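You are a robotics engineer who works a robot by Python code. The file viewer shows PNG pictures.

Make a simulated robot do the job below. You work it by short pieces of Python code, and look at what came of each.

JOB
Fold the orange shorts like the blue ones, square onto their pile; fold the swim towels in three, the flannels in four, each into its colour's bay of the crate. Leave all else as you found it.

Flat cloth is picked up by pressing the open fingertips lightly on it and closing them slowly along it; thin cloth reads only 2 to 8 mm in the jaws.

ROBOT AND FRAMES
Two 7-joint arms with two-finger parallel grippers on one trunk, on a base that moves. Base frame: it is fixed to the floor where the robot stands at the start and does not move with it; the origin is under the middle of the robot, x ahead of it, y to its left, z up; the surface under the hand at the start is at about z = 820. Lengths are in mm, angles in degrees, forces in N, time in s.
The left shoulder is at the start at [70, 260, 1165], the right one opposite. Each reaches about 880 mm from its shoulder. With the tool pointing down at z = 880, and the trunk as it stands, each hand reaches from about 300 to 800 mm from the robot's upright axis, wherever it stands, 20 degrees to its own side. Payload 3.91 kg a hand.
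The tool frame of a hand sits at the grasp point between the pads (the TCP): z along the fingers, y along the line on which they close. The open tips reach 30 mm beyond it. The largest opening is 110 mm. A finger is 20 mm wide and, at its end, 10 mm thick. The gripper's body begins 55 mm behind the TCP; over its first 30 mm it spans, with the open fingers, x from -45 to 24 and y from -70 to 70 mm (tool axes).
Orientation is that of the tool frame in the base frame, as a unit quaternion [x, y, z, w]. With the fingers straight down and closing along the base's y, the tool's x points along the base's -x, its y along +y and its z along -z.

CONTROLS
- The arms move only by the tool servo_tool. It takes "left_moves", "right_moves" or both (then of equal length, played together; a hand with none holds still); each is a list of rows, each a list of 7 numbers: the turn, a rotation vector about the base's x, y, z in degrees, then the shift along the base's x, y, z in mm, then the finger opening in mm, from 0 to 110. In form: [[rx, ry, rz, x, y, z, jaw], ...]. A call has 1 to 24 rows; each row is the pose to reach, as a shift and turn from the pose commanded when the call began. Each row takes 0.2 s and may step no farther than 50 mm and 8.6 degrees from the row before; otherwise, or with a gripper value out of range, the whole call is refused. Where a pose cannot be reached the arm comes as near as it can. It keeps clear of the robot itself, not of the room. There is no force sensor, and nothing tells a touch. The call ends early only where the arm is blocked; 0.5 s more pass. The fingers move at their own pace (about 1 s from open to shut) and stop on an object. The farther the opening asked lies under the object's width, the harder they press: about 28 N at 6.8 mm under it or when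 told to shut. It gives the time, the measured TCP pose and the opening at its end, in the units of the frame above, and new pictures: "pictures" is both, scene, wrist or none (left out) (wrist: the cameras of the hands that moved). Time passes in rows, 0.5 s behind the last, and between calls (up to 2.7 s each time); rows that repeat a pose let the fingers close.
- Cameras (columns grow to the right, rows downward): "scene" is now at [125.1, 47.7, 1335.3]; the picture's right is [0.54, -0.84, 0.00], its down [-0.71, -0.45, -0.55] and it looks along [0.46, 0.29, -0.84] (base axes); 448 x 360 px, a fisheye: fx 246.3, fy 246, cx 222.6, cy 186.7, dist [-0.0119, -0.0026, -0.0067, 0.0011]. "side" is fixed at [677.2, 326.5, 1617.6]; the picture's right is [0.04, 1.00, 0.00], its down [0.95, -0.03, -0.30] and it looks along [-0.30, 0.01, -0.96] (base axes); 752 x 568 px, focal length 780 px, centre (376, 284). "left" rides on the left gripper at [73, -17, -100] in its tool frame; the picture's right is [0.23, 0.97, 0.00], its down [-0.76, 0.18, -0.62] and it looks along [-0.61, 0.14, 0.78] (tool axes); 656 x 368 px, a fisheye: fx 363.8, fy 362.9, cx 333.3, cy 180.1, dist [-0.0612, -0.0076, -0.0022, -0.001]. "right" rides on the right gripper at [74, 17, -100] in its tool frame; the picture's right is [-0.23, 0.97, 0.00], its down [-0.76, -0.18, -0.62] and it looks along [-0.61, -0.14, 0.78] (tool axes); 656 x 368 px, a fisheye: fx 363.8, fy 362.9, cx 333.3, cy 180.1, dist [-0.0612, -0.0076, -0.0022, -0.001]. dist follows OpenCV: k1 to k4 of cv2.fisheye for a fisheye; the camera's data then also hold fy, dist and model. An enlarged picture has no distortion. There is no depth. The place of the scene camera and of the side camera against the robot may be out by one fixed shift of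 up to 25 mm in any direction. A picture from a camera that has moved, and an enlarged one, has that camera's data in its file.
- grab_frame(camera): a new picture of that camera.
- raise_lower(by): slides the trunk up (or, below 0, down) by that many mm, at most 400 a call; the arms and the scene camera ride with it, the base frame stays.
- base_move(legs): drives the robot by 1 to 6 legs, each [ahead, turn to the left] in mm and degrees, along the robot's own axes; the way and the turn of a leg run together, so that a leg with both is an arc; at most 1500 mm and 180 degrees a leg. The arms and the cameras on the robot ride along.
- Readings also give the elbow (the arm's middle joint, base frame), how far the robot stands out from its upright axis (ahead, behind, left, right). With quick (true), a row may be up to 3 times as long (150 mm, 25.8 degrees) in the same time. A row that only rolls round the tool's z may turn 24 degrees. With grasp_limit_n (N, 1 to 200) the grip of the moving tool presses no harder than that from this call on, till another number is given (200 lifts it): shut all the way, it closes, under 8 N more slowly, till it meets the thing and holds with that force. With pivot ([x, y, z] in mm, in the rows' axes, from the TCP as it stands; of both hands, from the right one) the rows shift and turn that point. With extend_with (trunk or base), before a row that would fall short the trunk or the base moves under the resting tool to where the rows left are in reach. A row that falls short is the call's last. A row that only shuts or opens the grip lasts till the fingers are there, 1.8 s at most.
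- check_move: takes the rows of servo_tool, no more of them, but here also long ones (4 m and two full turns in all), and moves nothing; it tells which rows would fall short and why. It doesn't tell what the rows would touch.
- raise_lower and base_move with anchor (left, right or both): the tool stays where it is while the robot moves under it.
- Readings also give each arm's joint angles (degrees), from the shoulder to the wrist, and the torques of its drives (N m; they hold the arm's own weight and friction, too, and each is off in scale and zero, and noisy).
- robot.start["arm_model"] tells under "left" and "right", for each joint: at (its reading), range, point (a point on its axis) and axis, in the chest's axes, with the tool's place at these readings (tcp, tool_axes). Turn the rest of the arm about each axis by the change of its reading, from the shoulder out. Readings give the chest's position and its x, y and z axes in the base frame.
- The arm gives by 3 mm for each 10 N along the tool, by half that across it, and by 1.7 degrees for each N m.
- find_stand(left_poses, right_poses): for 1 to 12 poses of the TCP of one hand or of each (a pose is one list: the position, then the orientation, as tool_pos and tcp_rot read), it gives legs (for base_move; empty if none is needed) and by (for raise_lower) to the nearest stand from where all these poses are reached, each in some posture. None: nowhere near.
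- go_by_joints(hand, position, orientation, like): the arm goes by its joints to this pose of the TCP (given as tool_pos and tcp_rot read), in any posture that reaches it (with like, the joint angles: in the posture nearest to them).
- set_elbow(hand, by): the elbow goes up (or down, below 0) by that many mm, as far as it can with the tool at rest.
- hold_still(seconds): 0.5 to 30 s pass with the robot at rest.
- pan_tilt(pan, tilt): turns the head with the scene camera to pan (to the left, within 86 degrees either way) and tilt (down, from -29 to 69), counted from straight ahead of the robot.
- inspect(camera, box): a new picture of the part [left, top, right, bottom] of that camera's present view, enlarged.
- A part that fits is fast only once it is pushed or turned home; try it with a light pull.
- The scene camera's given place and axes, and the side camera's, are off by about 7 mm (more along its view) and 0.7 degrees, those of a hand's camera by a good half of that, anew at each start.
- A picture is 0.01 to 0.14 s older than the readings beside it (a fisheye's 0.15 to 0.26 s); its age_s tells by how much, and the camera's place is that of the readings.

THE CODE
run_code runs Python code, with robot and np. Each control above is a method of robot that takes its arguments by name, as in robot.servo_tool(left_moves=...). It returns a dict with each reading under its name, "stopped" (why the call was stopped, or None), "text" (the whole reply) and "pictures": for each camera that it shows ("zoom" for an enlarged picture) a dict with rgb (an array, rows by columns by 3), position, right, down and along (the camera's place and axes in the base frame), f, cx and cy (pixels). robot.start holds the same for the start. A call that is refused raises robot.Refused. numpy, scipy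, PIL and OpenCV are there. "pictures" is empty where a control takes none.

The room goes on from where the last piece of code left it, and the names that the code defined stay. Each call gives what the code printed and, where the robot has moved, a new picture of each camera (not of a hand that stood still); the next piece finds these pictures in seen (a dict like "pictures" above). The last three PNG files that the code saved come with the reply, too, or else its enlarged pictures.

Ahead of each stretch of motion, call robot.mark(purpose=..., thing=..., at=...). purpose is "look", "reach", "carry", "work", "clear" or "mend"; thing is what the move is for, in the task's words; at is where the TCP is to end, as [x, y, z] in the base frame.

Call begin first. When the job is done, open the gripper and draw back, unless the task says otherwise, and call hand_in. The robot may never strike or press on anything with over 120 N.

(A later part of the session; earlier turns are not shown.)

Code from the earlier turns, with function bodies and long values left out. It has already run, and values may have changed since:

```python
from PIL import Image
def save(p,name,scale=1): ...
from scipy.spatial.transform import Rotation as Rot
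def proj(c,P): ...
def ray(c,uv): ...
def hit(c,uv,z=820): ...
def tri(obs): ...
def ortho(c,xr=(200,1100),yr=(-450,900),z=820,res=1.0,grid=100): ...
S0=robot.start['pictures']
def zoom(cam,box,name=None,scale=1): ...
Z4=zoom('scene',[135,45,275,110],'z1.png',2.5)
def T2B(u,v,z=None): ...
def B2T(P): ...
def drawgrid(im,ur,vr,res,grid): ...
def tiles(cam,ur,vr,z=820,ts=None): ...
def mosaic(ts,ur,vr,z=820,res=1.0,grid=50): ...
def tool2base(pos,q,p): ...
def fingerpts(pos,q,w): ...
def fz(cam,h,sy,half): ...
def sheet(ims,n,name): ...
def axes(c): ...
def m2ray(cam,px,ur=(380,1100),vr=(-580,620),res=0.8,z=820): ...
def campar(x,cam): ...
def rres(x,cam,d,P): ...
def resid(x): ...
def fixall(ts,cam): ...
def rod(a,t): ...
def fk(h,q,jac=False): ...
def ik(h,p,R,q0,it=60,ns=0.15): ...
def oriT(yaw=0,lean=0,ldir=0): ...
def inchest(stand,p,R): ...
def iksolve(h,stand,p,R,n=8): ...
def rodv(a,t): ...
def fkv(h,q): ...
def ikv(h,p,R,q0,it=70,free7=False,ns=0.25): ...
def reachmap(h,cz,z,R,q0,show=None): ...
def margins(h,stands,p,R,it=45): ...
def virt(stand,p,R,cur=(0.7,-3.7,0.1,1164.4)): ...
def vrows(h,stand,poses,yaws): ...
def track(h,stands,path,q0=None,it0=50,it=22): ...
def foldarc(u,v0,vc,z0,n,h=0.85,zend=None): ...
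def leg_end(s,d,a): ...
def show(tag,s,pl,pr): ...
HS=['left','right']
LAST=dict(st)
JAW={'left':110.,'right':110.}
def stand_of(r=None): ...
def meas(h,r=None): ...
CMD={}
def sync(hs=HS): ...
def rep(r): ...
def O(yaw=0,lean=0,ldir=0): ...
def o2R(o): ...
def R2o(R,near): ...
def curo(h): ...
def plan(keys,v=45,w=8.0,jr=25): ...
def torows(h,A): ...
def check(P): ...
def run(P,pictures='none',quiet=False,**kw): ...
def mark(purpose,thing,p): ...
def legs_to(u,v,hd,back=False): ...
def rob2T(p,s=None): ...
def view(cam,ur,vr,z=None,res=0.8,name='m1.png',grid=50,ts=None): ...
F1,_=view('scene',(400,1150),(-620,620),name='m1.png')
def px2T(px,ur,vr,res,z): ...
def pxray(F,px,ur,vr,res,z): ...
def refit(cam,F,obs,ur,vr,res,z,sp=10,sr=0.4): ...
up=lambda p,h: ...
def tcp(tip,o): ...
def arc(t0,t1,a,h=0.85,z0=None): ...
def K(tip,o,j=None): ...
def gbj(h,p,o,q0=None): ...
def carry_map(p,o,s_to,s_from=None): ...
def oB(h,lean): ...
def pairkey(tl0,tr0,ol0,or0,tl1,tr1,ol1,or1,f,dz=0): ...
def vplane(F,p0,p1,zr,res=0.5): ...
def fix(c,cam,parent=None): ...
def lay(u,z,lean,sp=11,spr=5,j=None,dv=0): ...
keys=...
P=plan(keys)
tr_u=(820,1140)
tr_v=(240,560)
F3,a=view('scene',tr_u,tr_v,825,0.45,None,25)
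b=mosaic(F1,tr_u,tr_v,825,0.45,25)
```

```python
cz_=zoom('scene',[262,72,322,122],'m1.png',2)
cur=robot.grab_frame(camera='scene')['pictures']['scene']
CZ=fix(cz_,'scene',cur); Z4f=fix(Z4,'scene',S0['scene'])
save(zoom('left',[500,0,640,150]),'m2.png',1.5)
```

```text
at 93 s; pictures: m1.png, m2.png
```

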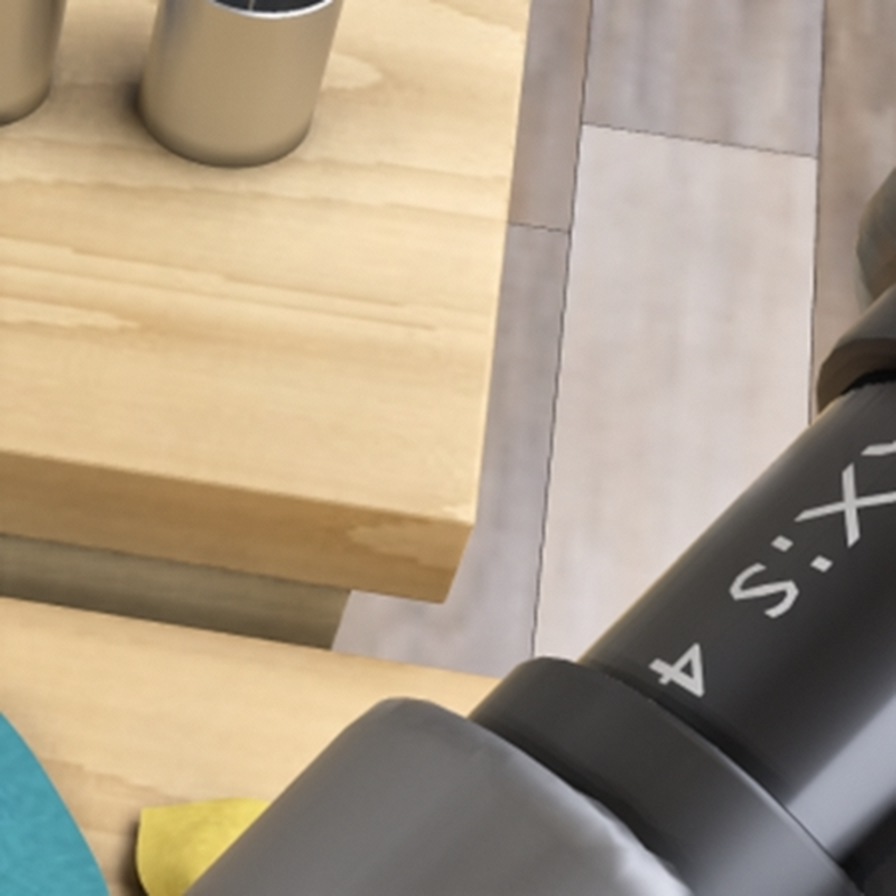

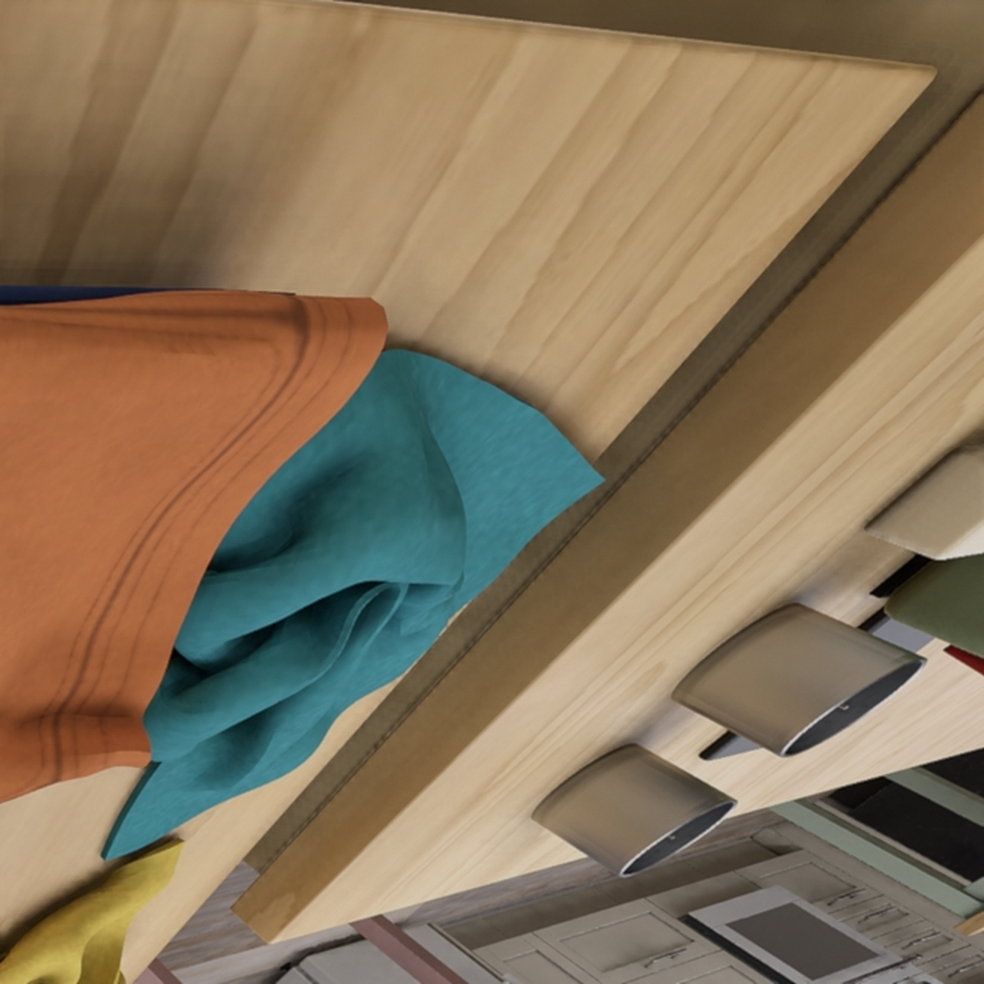

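```python
LZ=fix(zoom('left',[500,0,640,150]),'left',robot.grab_frame(camera='left')['pictures']['left'])
for n,o in dict(top=[(CZ,(473/2,522/2)),(Z4f,(813/2.5,452/2.5)),(LZ,(272/1.5,943/1.5))],bot=[(CZ,(443/2,602/2)),(Z4f,(810/2.5,507/2.5)),(LZ,(232/1.5,908/1.5))],
                T2=[(Z4f,(356/2.5,461/2.5)),(LZ,(605/1.5,480/1.5))],T1=[(Z4f,(597/2.5,647/2.5)),(LZ,(106/1.5,858/1.5))]).items():
    P_,e=tri(o);print(n,B2T(P_),e)
print(B2T(hit(Z4f,np.array([[712,312],[585,295],[455,278]])/2.5,885)))
```

```text
top [1140.   190.6  853.3] [array([-0.9, -2.4]), array([-0.1, -0.6]), array([-3. , -0.2])]
bot [1139.8  190.6  820.4] [array([-0.7, -2.8]), array([-0.1, -0.1]), array([-2.5,  0.1])]
T2 [1113.3  472.   824.6] [array([-0.1, -0.9]), array([-2.7, -0.2])]
T1 [972.2 274.  818.7] [array([ 0. , -1.4]), array([-2.2, -0.8])]
[[1220.6  273.1  885. ]
 [1221.7  353.8  885. ]
 [1222.4  438.1  885. ]]
at 93 s; pictures: 419_zoom.png
```

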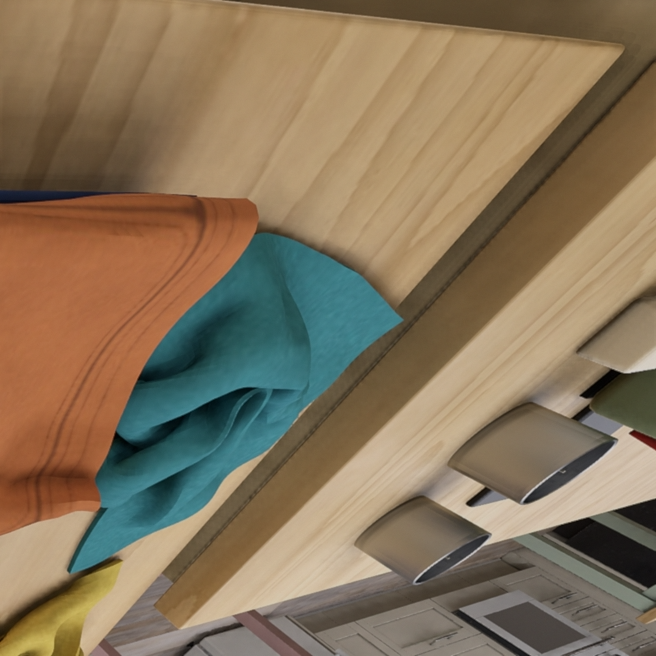

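```python
def dirv(a): return np.array([np.cos(np.radians(a)),np.sin(np.radians(a)),0])
gT1=np.array([972.5,298,818.5]);gT2=np.array([1087.7,467.8,818.5]);oT1=O(-161);oT2=O(-112)
QE={'left':[75,10,-110,70,-60,0,60],'right':[75,10,-110,70,-60,0,0]}
for cz in (1250,1300,1360):
  for s in [(450,205,5,cz),(450,205,10,cz),(460,205,12,cz),(430,210,12,cz)]:
    ml,ql=track('left',[s],[(tcp(up(gT2,h),oT2),o2R(oT2)) for h in (0,150,300)],q0=QE['left']);mr,qr=track('right',[s],[(tcp(up(gT1,h),oT1),o2R(oT1)) for h in (0,150,300)],q0=QE['right'])
    el=[rob2T(fk('left',q[0])[2][3],s)[:2].round().tolist() for q in ql]
    print(s,ml.ravel(),mr.ravel(),el,ql[0,0].round())
print()
for s in [(360,-200,-40,1425),(370,-200,-45,1425),(350,-215,-50,1425),(330,-215,-50,1425),(350,-215,-45,1360)]:
    path=[(-420,1270),(-420,1205),(-552,1075),(-420,945),(-540,830)]
    ml,ql=track('left',[s],[(tcp((887,v,z),O(-180)),oriT(-180,10,0)) for v,z in path],q0=QE['left']);mr,qr=track('right',[s],[(tcp((645,v,z),O(-180)),oriT(-180)) for v,z in path],q0=QE['right'])
    print(s,ml.ravel(),mr.ravel(),qr[0,0].round(),ql[0,0].round())
print(B2T(np.array(LAST['left_elbow'])),B2T(np.array(LAST['right_elbow'])))
```

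```text
(450, 205, 5, 1250) [21.7 16.1 10.8] [ 9.6 11.8 10.9] [[870.0, 524.0], [862.0, 547.0], [834.0, 513.0]] [  85.    7. -123.   44.  -62.   20.   16.]
(450, 205, 10, 1250) [12.1 15.9  3.6] [16.7 18.7 17.9] [[848.0, 479.0], [847.0, 515.0], [822.0, 480.0]] [  84.   -6. -135.   29.  -59.   33.   15.]
(460, 205, 12, 1250) [12.4 16.1  4.7] [19.6 20.7 21. ] [[849.0, 481.0], [847.0, 516.0], [822.0, 482.0]] [  84.   -7. -135.   30.  -59.   33.   15.]
(430, 210, 12, 1250) [-7.1  1.  -7.6] [19.7 20.  20.4] [[820.0, 484.0], [823.0, 465.0], [804.0, 457.0]] [  85.   -8. -141.   32.  -49.   39.   25.]
(450, 205, 5, 1300) [21.5 16.2 14.3] [ 8.1 11.7 11.7] [[864.0, 495.0], [868.0, 546.0], [845.0, 531.0]] [  79.    3. -126.   32.  -59.   23.   12.]
(450, 205, 10, 1300) [-1.1 17.4 11. ] [15.7 18.6 18.6] [[839.0, 466.0], [851.0, 512.0], [832.0, 498.0]] [  78.   -8. -145.   24.  -49.   39.   22.]
(460, 205, 12, 1300) [-0.9 17.1 11.7] [18.9 19.6 21.3] [[839.0, 465.0], [851.0, 513.0], [832.0, 500.0]] [  78.  -10. -145.   23.  -49.   39.   21.]
(430, 210, 12, 1300) [-9.5  1.6 -5.5] [18.6 19.  20.3] [[812.0, 482.0], [823.0, 462.0], [814.0, 460.0]] [  78.   -7. -127.   28.  -56.   19.   13.]
(450, 205, 5, 1360) [-0.8  7.  14.5] [ 4.  11.2 12. ] [[841.0, 448.0], [868.0, 537.0], [856.0, 543.0]] [  69.   -5. -145.   14.  -46.   40.   20.]
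(450, 205, 10, 1360) [-7.3 19.1 15.1] [13.4 17.  18.9] [[829.0, 487.0], [851.0, 496.0], [842.0, 512.0]] [  72.   -4. -129.   26.  -50.   21.   13.]
(460, 205, 12, 1360) [-6.9 18.3 15.3] [17.2 17.9 20.3] [[829.0, 483.0], [852.0, 497.0], [842.0, 513.0]] [  72.   -6. -129.   24.  -50.   21.   12.]
(430, 210, 12, 1360) [-13.2  -4.9  -1. ] [15.9 17.3 19.4] [[796.0, 455.0], [823.0, 487.0], [819.0, 471.0]] [  71.  -11. -130.   18.  -51.   19.   12.]

(360, -200, -40, 1425) [20.  21.  17.7 23.8 -3.8] [20.2 17.4 24.  14.3 25.9] [ 131.   -3. -106.  118.  -54.   28.   -6.] [ 128.   14. -126.  102.  -64.   23.   32.]
(370, -200, -45, 1425) [19.  20.  21.1 23.  15.2] [16.7 13.8 24.8 10.7 23.3] [ 131.   -6. -104.  116.  -54.   28.   -9.] [ 130.   20. -126.  109.  -65.   21.   38.]
(350, -215, -50, 1425) [16.  17.3 20.9 23.1 28.1] [ 8.9  6.4 16.9  4.  14.1] [ 131.  -14. -103.  106.  -55.   31.  -15.] [ 132.   29. -129.  115.  -68.   19.   37.]
(330, -215, -50, 1425) [15.2 16.7 20.8 23.6 27.8] [ 6.9  4.7 14.8  2.4 11.1] [ 130.  -16. -104.  101.  -56.   33.  -18.] [ 132.   31. -130.  111.  -69.   19.   33.]
(350, -215, -45, 1360) [16.7 18.3 20.1 21.6 25.7] [15.5 13.2 23.   7.1 20.5] [ 139.   -7. -102.  107.  -54.   40.  -12.] [ 138.   21. -129.  106.  -67.   30.   30.]
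[ 540.8  770.  1303.6] [ 700.6  162.9 1353.9]
at 93 s; pictures: none, as the robot has not moved
```

```python
S4=(452,204,6,1360)
aL=carry_map(up(gT2,200)+[-15,0,0],oT2,S4);aR=carry_map(up(gT1,200)+[-15,0,0],oT1,S4)
P=plan([dict(left=K(aL[0],aL[1],36),right=K(aR[0],aR[1],36))])
s=stand_of()
def solve_legs(s,tg,a1,d1):
    # turn to a1, drive d1, then one arc; returns the legs and the end stand
    s1=leg_end((s[0],s[1],a1,s[3]),d1,0);d=np.array(tg[:2])-s1[:2];ch=np.degrees(np.arctan2(d[1],d[0]));a=2*(ch-a1);L=np.linalg.norm(d)/np.sinc(np.radians(a)/2/np.pi)
    return [[0,a1-s[2]],[d1,0],[L,a]],leg_end(s1,L,a)
best=min((solve_legs(s,S4,-42,d) for d in range(0,150,2)),key=lambda b:abs(b[1][2]-S4[2]));print(np.round(best[0],1),np.round(best[1]))
if check(P):
    mark('reach','teal swim towel',tcp(gT2,oT2)); run(P)
    r=robot.base_move(legs=np.round(best[0],1).tolist());rep(r);sync()
```

```text
[[  0.  -54.4]
 [ 54.    0. ]
 [222.7  47.9]] [ 452.  204.    6. 1359.]
check(13 rows): every row is in reach
t 96.8 stand [ 206.3  307.1   12.4 1359.7]
  left [ 791.1  636.2 1049.1] err [-2.6 -2.2  0.6] ang 2.5 w 36.7 q [  95   14 -115   64  -69   13   25]
  right [ 699.3  458.5 1048.8] err [1.2 1.6 0.3] ang 0.3 w 36.3 q [ 102  -11 -123   80  -57   18  -10]
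STOPPED stopped in leg 1: the robot was blocked; the commanded pose is now the measured one
t 99.1 stand [ 206.7  307.2   12.4 1360.7]
  left [ 793.2  641.7 1050.6] err [-0.5  3.2  2.1] ang 4.6 w 36.7 q [  95   16 -114   66  -69   12   27]
  right [ 700.5  456.5 1049.1] err [ 2.4 -0.4  0.6] ang 0.3 w 36.3 q [ 102  -11 -123   80  -57   18  -10]
at 99 s; pictures: scene, right, left, side
```

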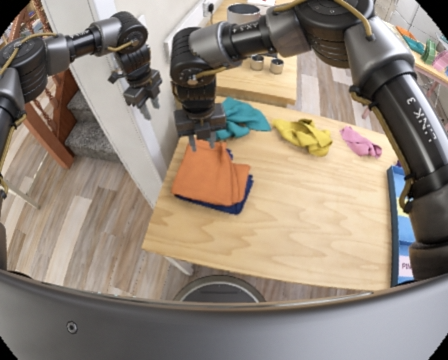

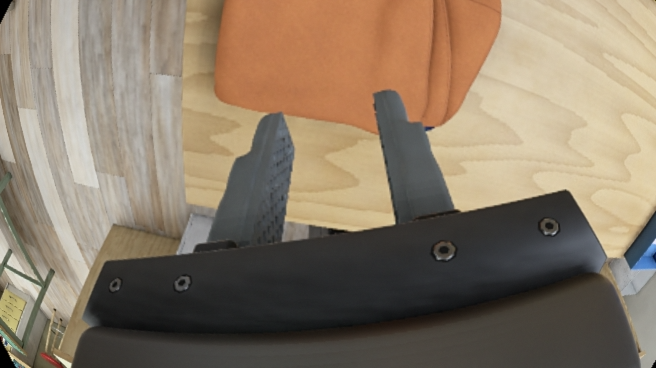

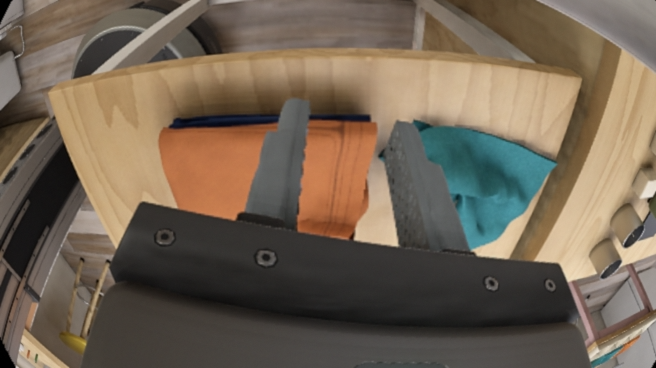

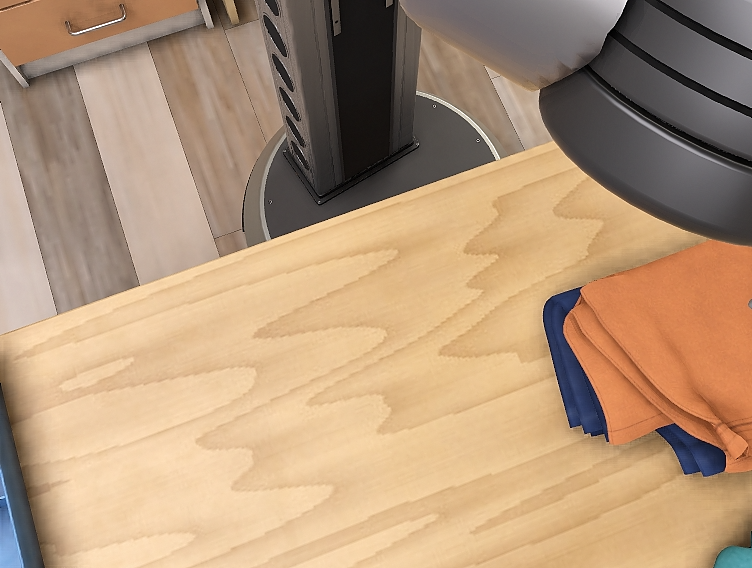

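```python
oL=curo('left');oR=curo('right');print(oL,oR)
P=plan([dict(left=(CMD['left'][0]+[-25,-15,0],None,None),right=(CMD['right'][0]+[-15,-20,0],None,None),v=20),
        dict(left=(CMD['left'][0]+[-40,-70,0],O(-106),None),right=(CMD['right'][0]+[-30,-75,0],None,None),v=30)])
if check(P):
    mark('mend','teal swim towel',P['left'][-1][:3]); run(P); sync()
    s=stand_of();best=min((solve_legs(s,S4,-42,d) for d in range(0,150,2)),key=lambda b:abs(b[1][2]-S4[2]))
    # clearance of the left arm from the wall (u>795, v>715) all along the drive
    def walld(p): return np.hypot(max(795-p[0],0),max(715-p[1],0))
    def armpts(h,q,s):
        p,R,Pj=fk(h,np.array(q,float));loc=[(Pj[3],75),((Pj[3]+Pj[4])/2,60),(Pj[4],65),(Pj[5],60),(p+R@[73,0,-100],45),(p+R@[0,65,-80],30),(p+R@[0,-65,-80],30),(p,40)]
        return [(rob2T(a,s)+[0,0,s[3]],rr) for a,rr in loc]
    def drive_clear(legs,s=None):
        s=s or stand_of();mw=1e9;ml=1e9;mc=1e9
        for d,a in legs:
            for f in np.linspace(0,1,15):
                t=leg_end(s,d*f,a*f)
                mw=min(mw,*[walld(p)-rr for p,rr in armpts('left',LAST['left_joint angles'],t)])
                ml=min(ml,np.hypot(t[0]-450,t[1]-540),np.hypot(t[0]-452,t[1]+532))
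                mc=min(mc,*[440-rob2T((x,y,0),t)[0] for x in(-88,-250) for y in(115,-115)])
            s=t
        print('clearance: wall %.0f, legs %.0f (need 320), column %.0f; ends at'%(mw,ml,mc),np.round(s));return mw>25 and ml>=320 and mc>40
    legs=np.round(best[0],1).tolist()
    if drive_clear(legs):
        mark('reach','teal swim towel',tcp(gT2,oT2));r=robot.base_move(legs=legs);rep(r);sync()
```

```text
[-102.2    3.1   -0.5] [-154.8   -0.     0.2]
check(4 rows): every row is in reach
t 101.2 stand [ 206.7  307.2   12.4 1358.6]
  left [ 753.2  572.4 1049.9] err [-0.   0.7 -0.7] ang 0.3 w 36.7 q [  97   12 -114   78  -69   12   38]
  right [ 670.8  382.4 1048.7] err [ 0.3  0.9 -0.4] ang 0.0 w 36.3 q [ 104    0 -121  101  -57    8   -3]
clearance: wall 33, legs 336 (need 320), column 64; ends at [ 452.  204.    6. 1359.]
t 107.4 stand [ 454.7  204.     6.2 1360.1]
  left [1027.2  406.2 1049.6] err [ 274.  -166.2   -0.3] ang 6.2 w 36.7 q [  97   12 -114   78  -69   11   38]
  right [ 924.8  226.4 1047.7] err [ 254. -156.   -1.] ang 6.3 w 36.3 q [ 104    0 -121  101  -57    8   -3]
at 107 s; pictures: scene, right, left, side
```

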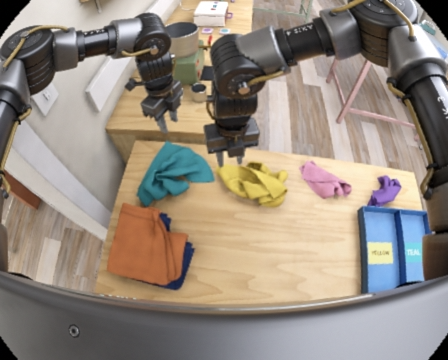

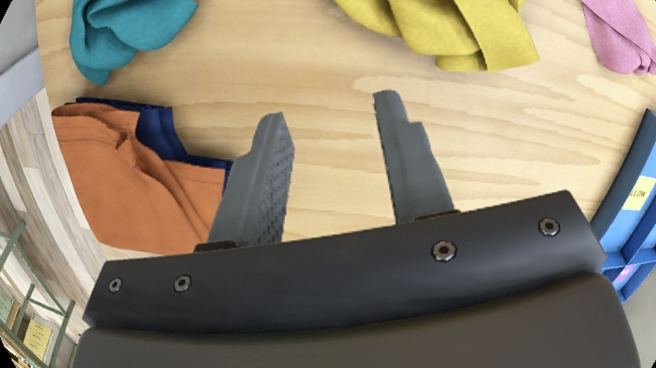

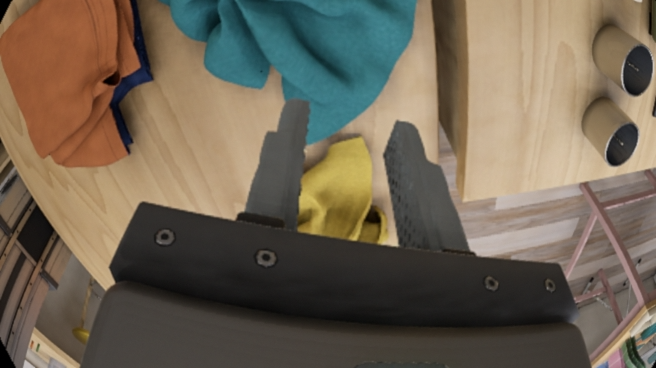

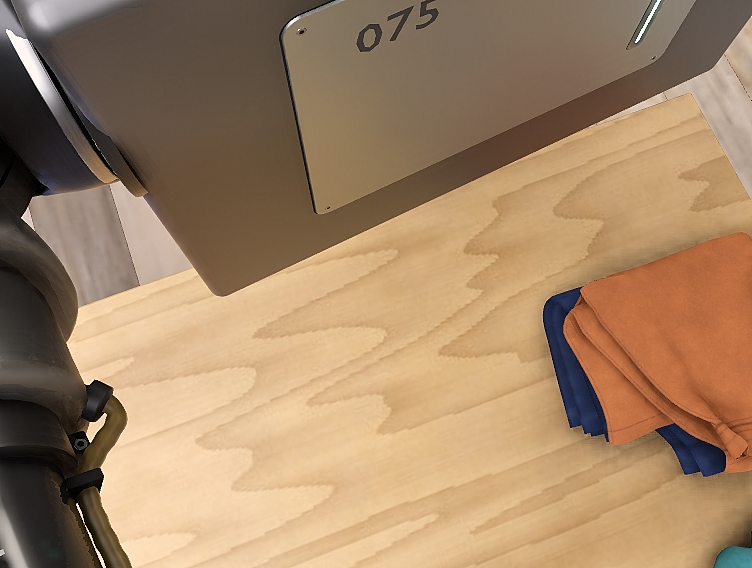

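```python
F4,a=view('scene',(560,1140),(-600,600),822,0.7,'m1.png',50)
F4r=fixall(tiles('right',(800,1140),(-300,560),825),'right');F4l=fixall(tiles('left',(800,1140),(-100,560),825),'left')
sheet([mosaic(F4,(920,1140),(240,520),822,0.35,10),mosaic(F4l,(920,1140),(240,520),822,0.35,10)],2,'m2.png')
cs=fix(robot.grab_frame(camera='side')['pictures']['side'],'side');s=stand_of()
for z in (1000,1050,1100,1150,1200):
    p=B2T(hit(cs,np.array([222,296.]),z));print(z,Rot.from_euler('z',-s[2],degrees=True).apply(p-[s[0],s[1],0]))
```

```text
1000 [  70.3 -182.8 1000. ]
1050 [  87.6 -180.1 1050. ]
1100 [ 104.9 -177.4 1100. ]
1150 [ 122.2 -174.6 1150. ]
1200 [ 139.5 -171.9 1200. ]
at 107 s; pictures: m1.png, m2.png
```

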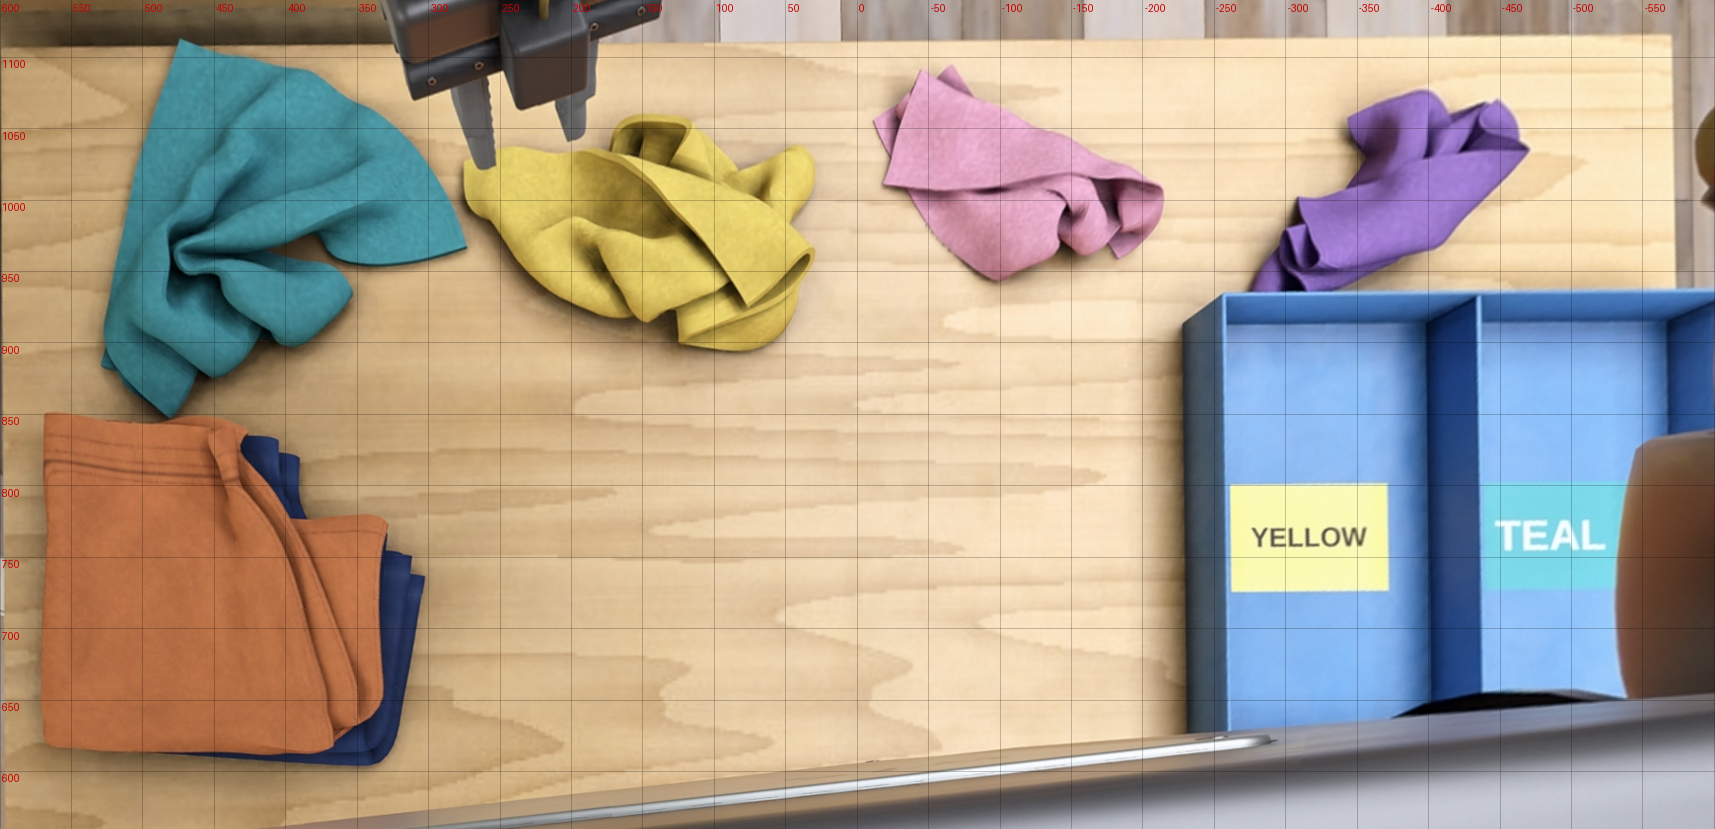

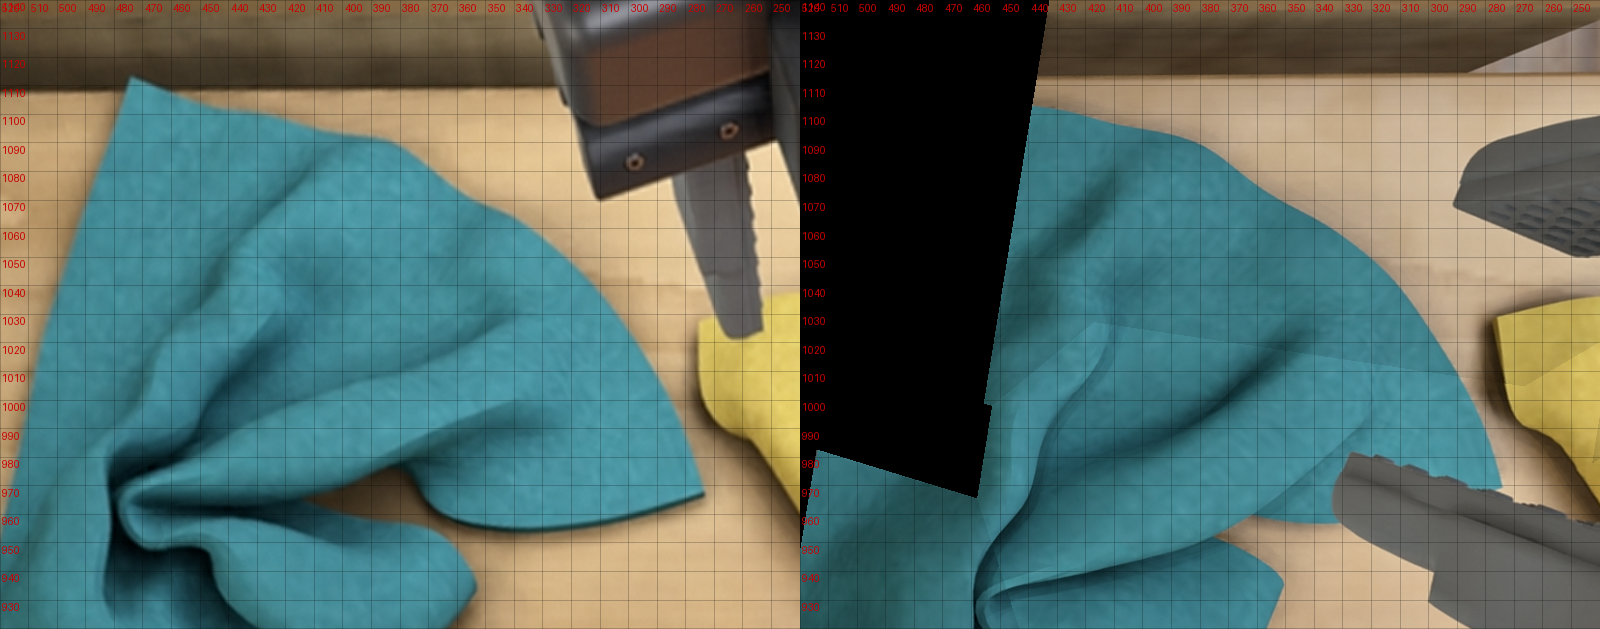

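```python
gT1=np.array([974,297,819.]);gT2=np.array([1090.5,468.7,819.]);oT1=O(-161);oT2=O(-110.5)
mark('reach','teal swim towel',tcp(gT2,oT2))
r=robot.raise_lower(by=-85);rep(r);sync()
P=plan([dict(left=K(up(gT2,45),oT2,36),right=K(up(gT1,45),oT1,36),v=35),dict(left=K(up(gT2,8),oT2,36),right=K(up(gT1,8),oT1,36),v=22),dict(left=K(gT2,oT2,36),right=K(gT1,oT1,36),v=5)])
if check(P): r=run(P)
```

```text
t 109.1 stand [ 454.6  204.     6.2 1275.2]
  left [1028.2  407.   964. ] err [  1.    0.8 -85.6] ang 0.1 w 36.7 q [  97   12 -114   78  -69   11   38]
  right [923.5 225.8 965.6] err [ -1.2  -0.5 -82.1] ang 0.0 w 36.3 q [ 104    0 -121  101  -57    8   -3]
check(7 rows): every row is in reach
t 110.8 stand [ 454.6  204.     6.2 1276.6]
  left [1088.9  468.   854.5] err [-1.6 -0.7  5.5] ang 0.2 w 36.7 q [  83    4 -126   41  -59   21   18]
  right [975.4 297.1 853.4] err [1.4 0.1 4.4] ang 0.4 w 36.3 q [  86  -13 -124   65  -58   10  -21]
at 111 s; pictures: scene, right, left, side
```

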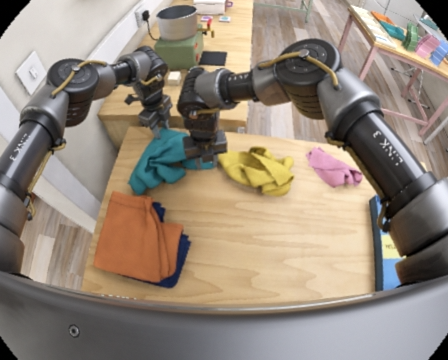

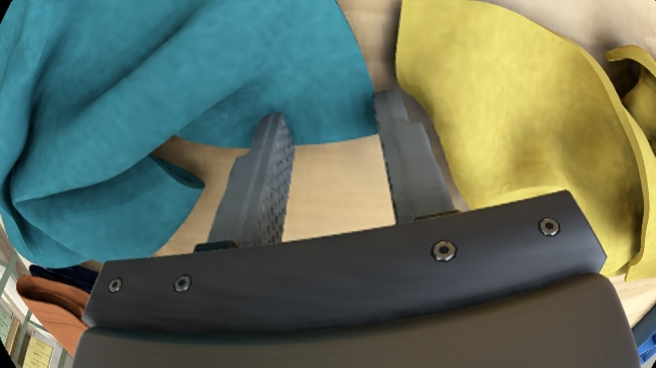

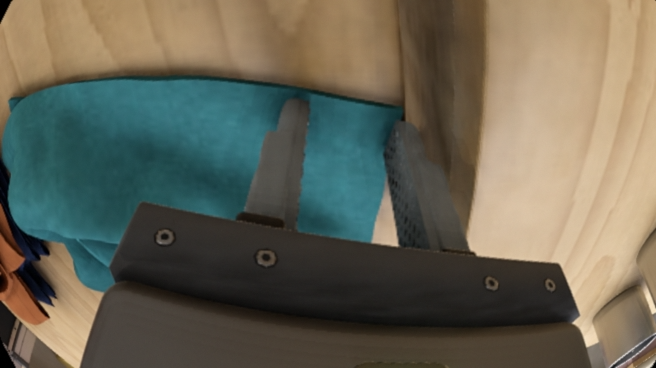

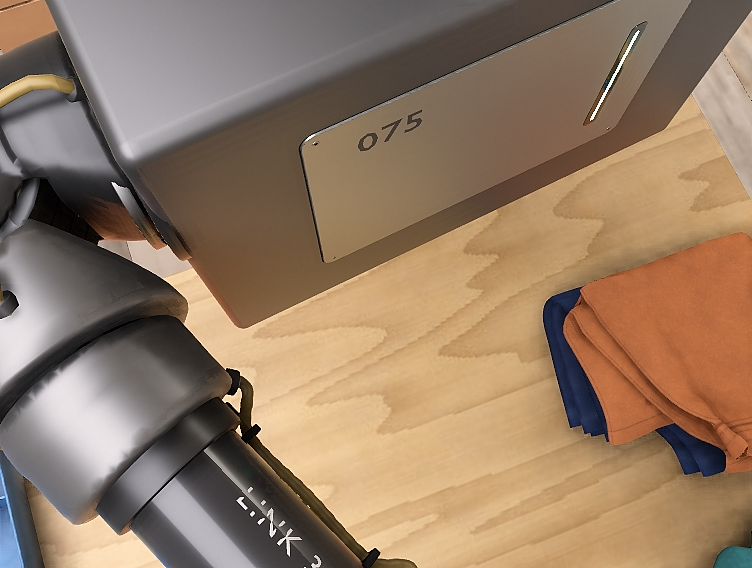

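```python
def close(shift={},n=6,hs=HS):
    P=plan([{**{h:(CMD[h][0]+np.array(shift.get(h,[0,0,0.8])),None,0) for h in hs},'n':n}])
    for h in hs:
        A=P[h];A[:,6]=np.linspace(JAW[h],0,len(A)+1)[1:];A[:,:3]=CMD[h][0]+np.outer(np.linspace(0,1,len(A)+1)[1:],A[-1,:3]-CMD[h][0]);P[h]=np.vstack([A,A[-1]])
    return run(P)
def jaws(hs=HS,name='m1.png'): sheet([Image.fromarray(zoom(h,[200,10,470,230])['rgb']) for h in hs],len(hs),name)
mark('work','teal swim towel',CMD['left'][0])
r=close({'left':5*dirv(160)+[0,0,2],'right':6*dirv(108)+[0,0,1.2]});jaws()
```

```text
t 117.4 stand [ 454.6  204.     6.2 1275.3]
  left [1085.2  471.   854. ] err [-0.6  0.6  3. ] ang 0.3 w 8.8 q [  84    6 -124   44  -60   20   19]
  right [973.2 300.7 852.6] err [ 1.1 -2.   2.4] ang 0.1 w 6.4 q [  86  -14 -124   64  -58   11  -21]
at 117 s; pictures: scene, right, left, side, m1.png
```

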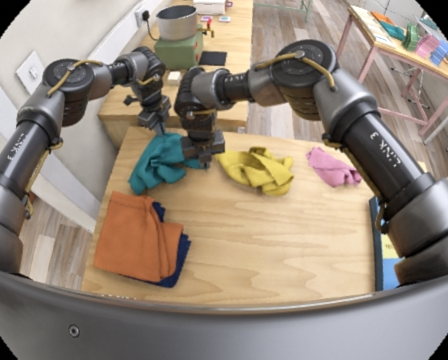

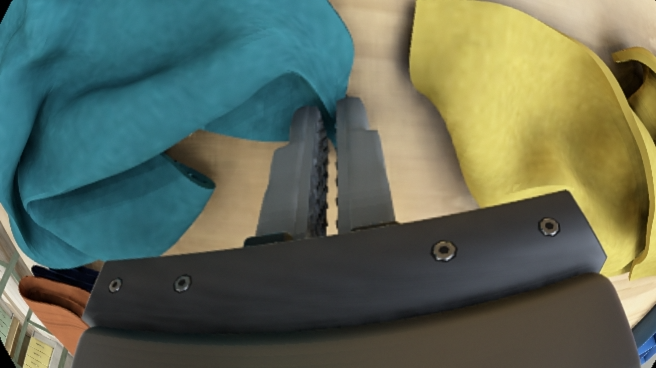

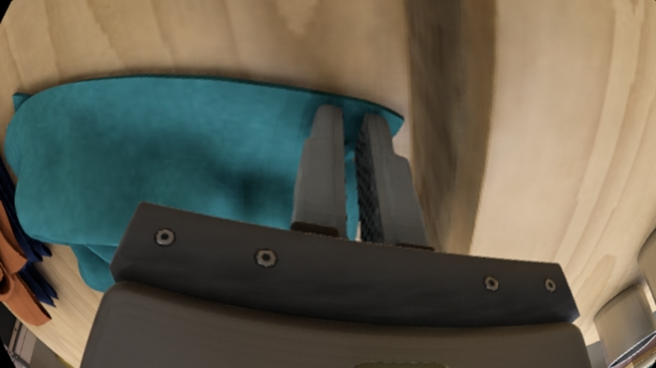

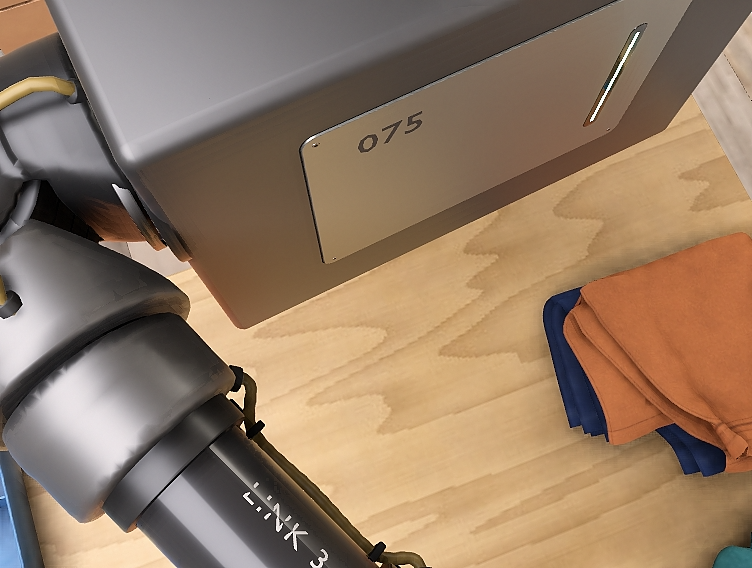

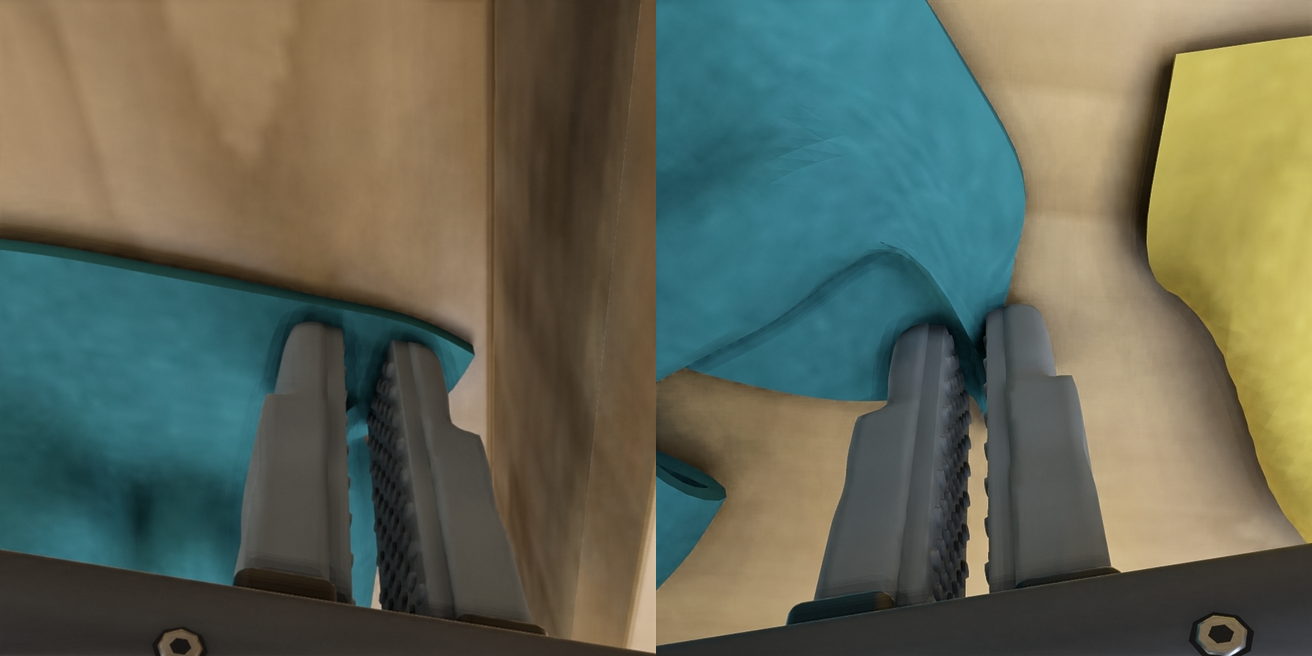

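```python
P=plan([dict(left=(CMD['left'][0]+[-8,0,60],None,None),right=(CMD['right'][0]+[-8,0,60],None,None),v=18)])
mark('carry','teal swim towel',P['left'][-1][:3]);r=run(P);jaws()
```

```text
t 119.5 stand [ 454.6  204.     6.2 1274.8]
  left [1077.3  473.9  911.2] err [-0.5  3.5  0.2] ang 0.2 w 3.5 q [  90   11 -120   56  -65   16   22]
  right [965.2 306.1 909.6] err [ 1.   3.3 -0.6] ang 0.2 w 4.1 q [  92  -12 -119   72  -62   11  -17]
at 120 s; pictures: scene, right, left, side, m1.png
```

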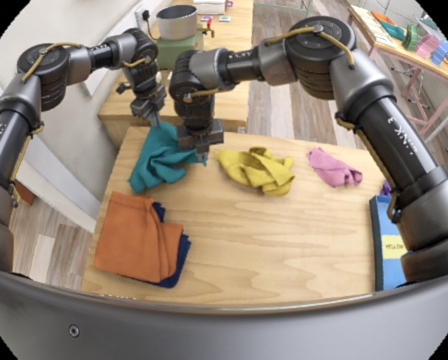

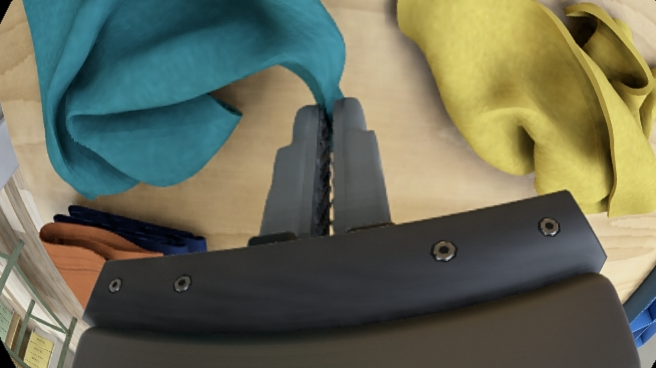

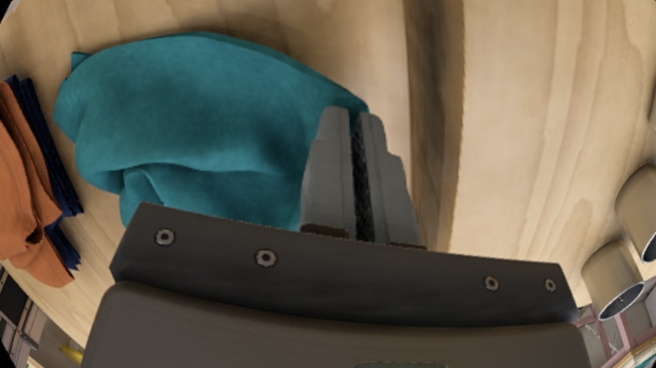

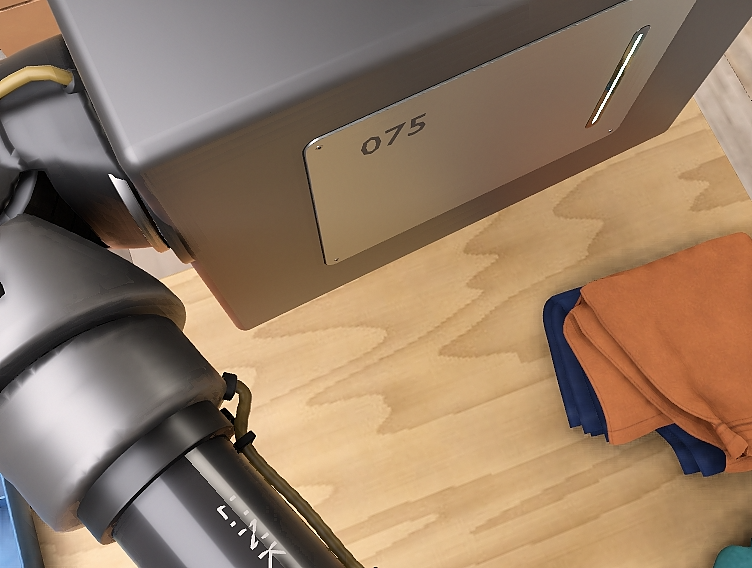

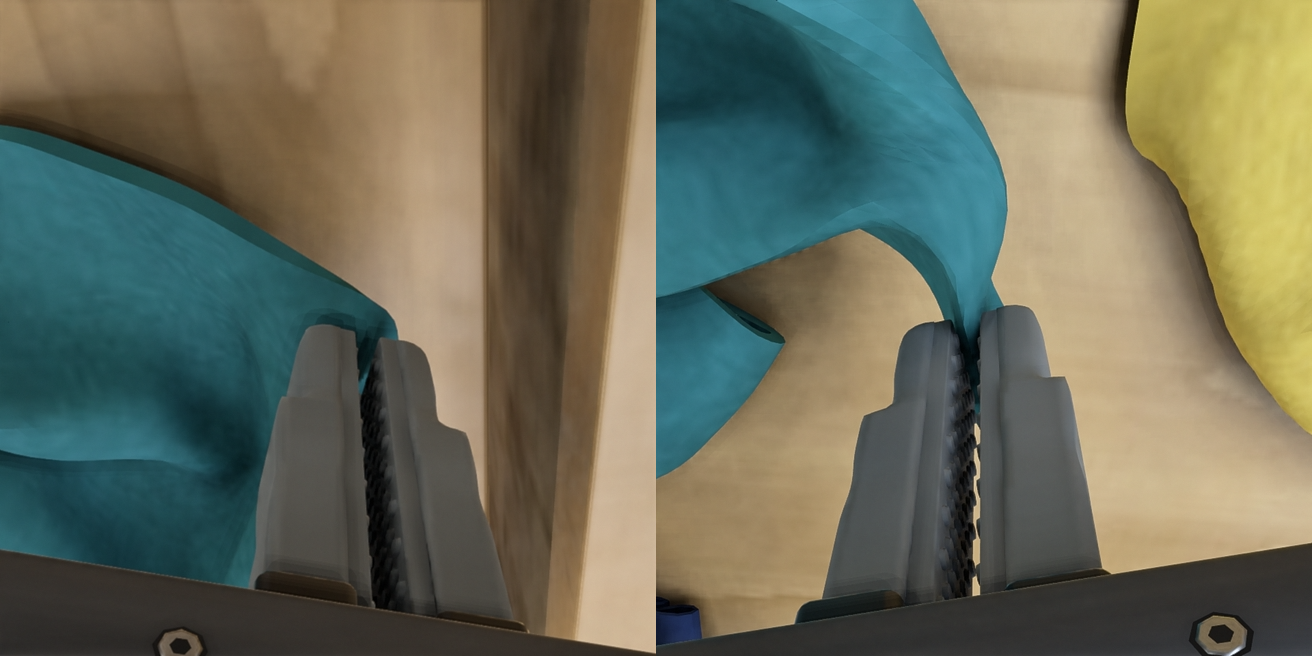

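```python
def tip(h): return CMD[h][0]+30*CMD[h][1].apply([0,0,1])
def wallcheck(P,s=None):
    s=s or stand_of()
    if 'left' not in P: return True
    m,q=track('left',[s],[(a[:3],o2R(a[3:6])) for a in P['left']],q0=LAST['left_joint angles'],it0=20,it=14)
    d=min(walld(p)-rr for k in q for p,rr in armpts('left',k[0],s));print('wall clearance %.0f'%d);return d>40
mark('carry','teal swim towel',(1040,400,1300))
r=robot.raise_lower(by=120);rep(r);sync()
def pair(c,ang,L,z,dl=0,dr=0,yl=None,yr=None):
    c=np.array([c[0],c[1],z],float);d=dirv(ang)*L/2
    return dict(left=K(c+d,O(ang-180 if yl is None else yl)+dl),right=K(c-d,O(ang-180 if yr is None else yr)+dr))
print(tip('left'),tip('right'))
keys=[dict(pair((1012,388),56,218,1120,yl=-120,yr=-135),v=30),dict(pair((1000,370),55,228,1235),v=30),dict(pair((975,310),52,230,1280),v=30)]
P=plan(keys)
if check(P) and wallcheck(P):
    r=run(P);print(B2T(np.array(LAST['left_elbow'])))
    c=robot.grab_frame(camera='scene')['pictures']['scene'];save(zoom('scene',[110,20,290,200]),'m1.png',2)
```

```text
t 121.9 stand [ 454.5  203.9    6.2 1394.7]
  left [1078.   473.8 1030.6] err [  0.2   3.4 119.6] ang 0.2 w 3.5 q [  91   11 -121   56  -64   17   23]
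  right [ 964.   305.4 1028.7] err [ -0.1   2.7 118.5] ang 0.2 w 4.1 q [  93  -12 -120   72  -62   11  -16]
[1078.   473.8 1000.6] [963.9 305.3 998.7]
check(11 rows): every row is in reach
wall clearance 72
t 125.8 stand [ 454.5  203.9    6.2 1394.2]
  left [1045.8  397.3 1309.8] err [ 0.  -3.3 -0.2] ang 0.3 w 3.5 q [ 124    5 -125   72  -71   42   19]
  right [ 905.9  216.5 1310.6] err [ 1.7 -2.9  0.6] ang 0.3 w 3.4 q [ 126    6 -103  105  -71   33  -35]
[ 819.5  514.4 1593.1]
at 126 s; pictures: scene, right, left, side, m1.png
```

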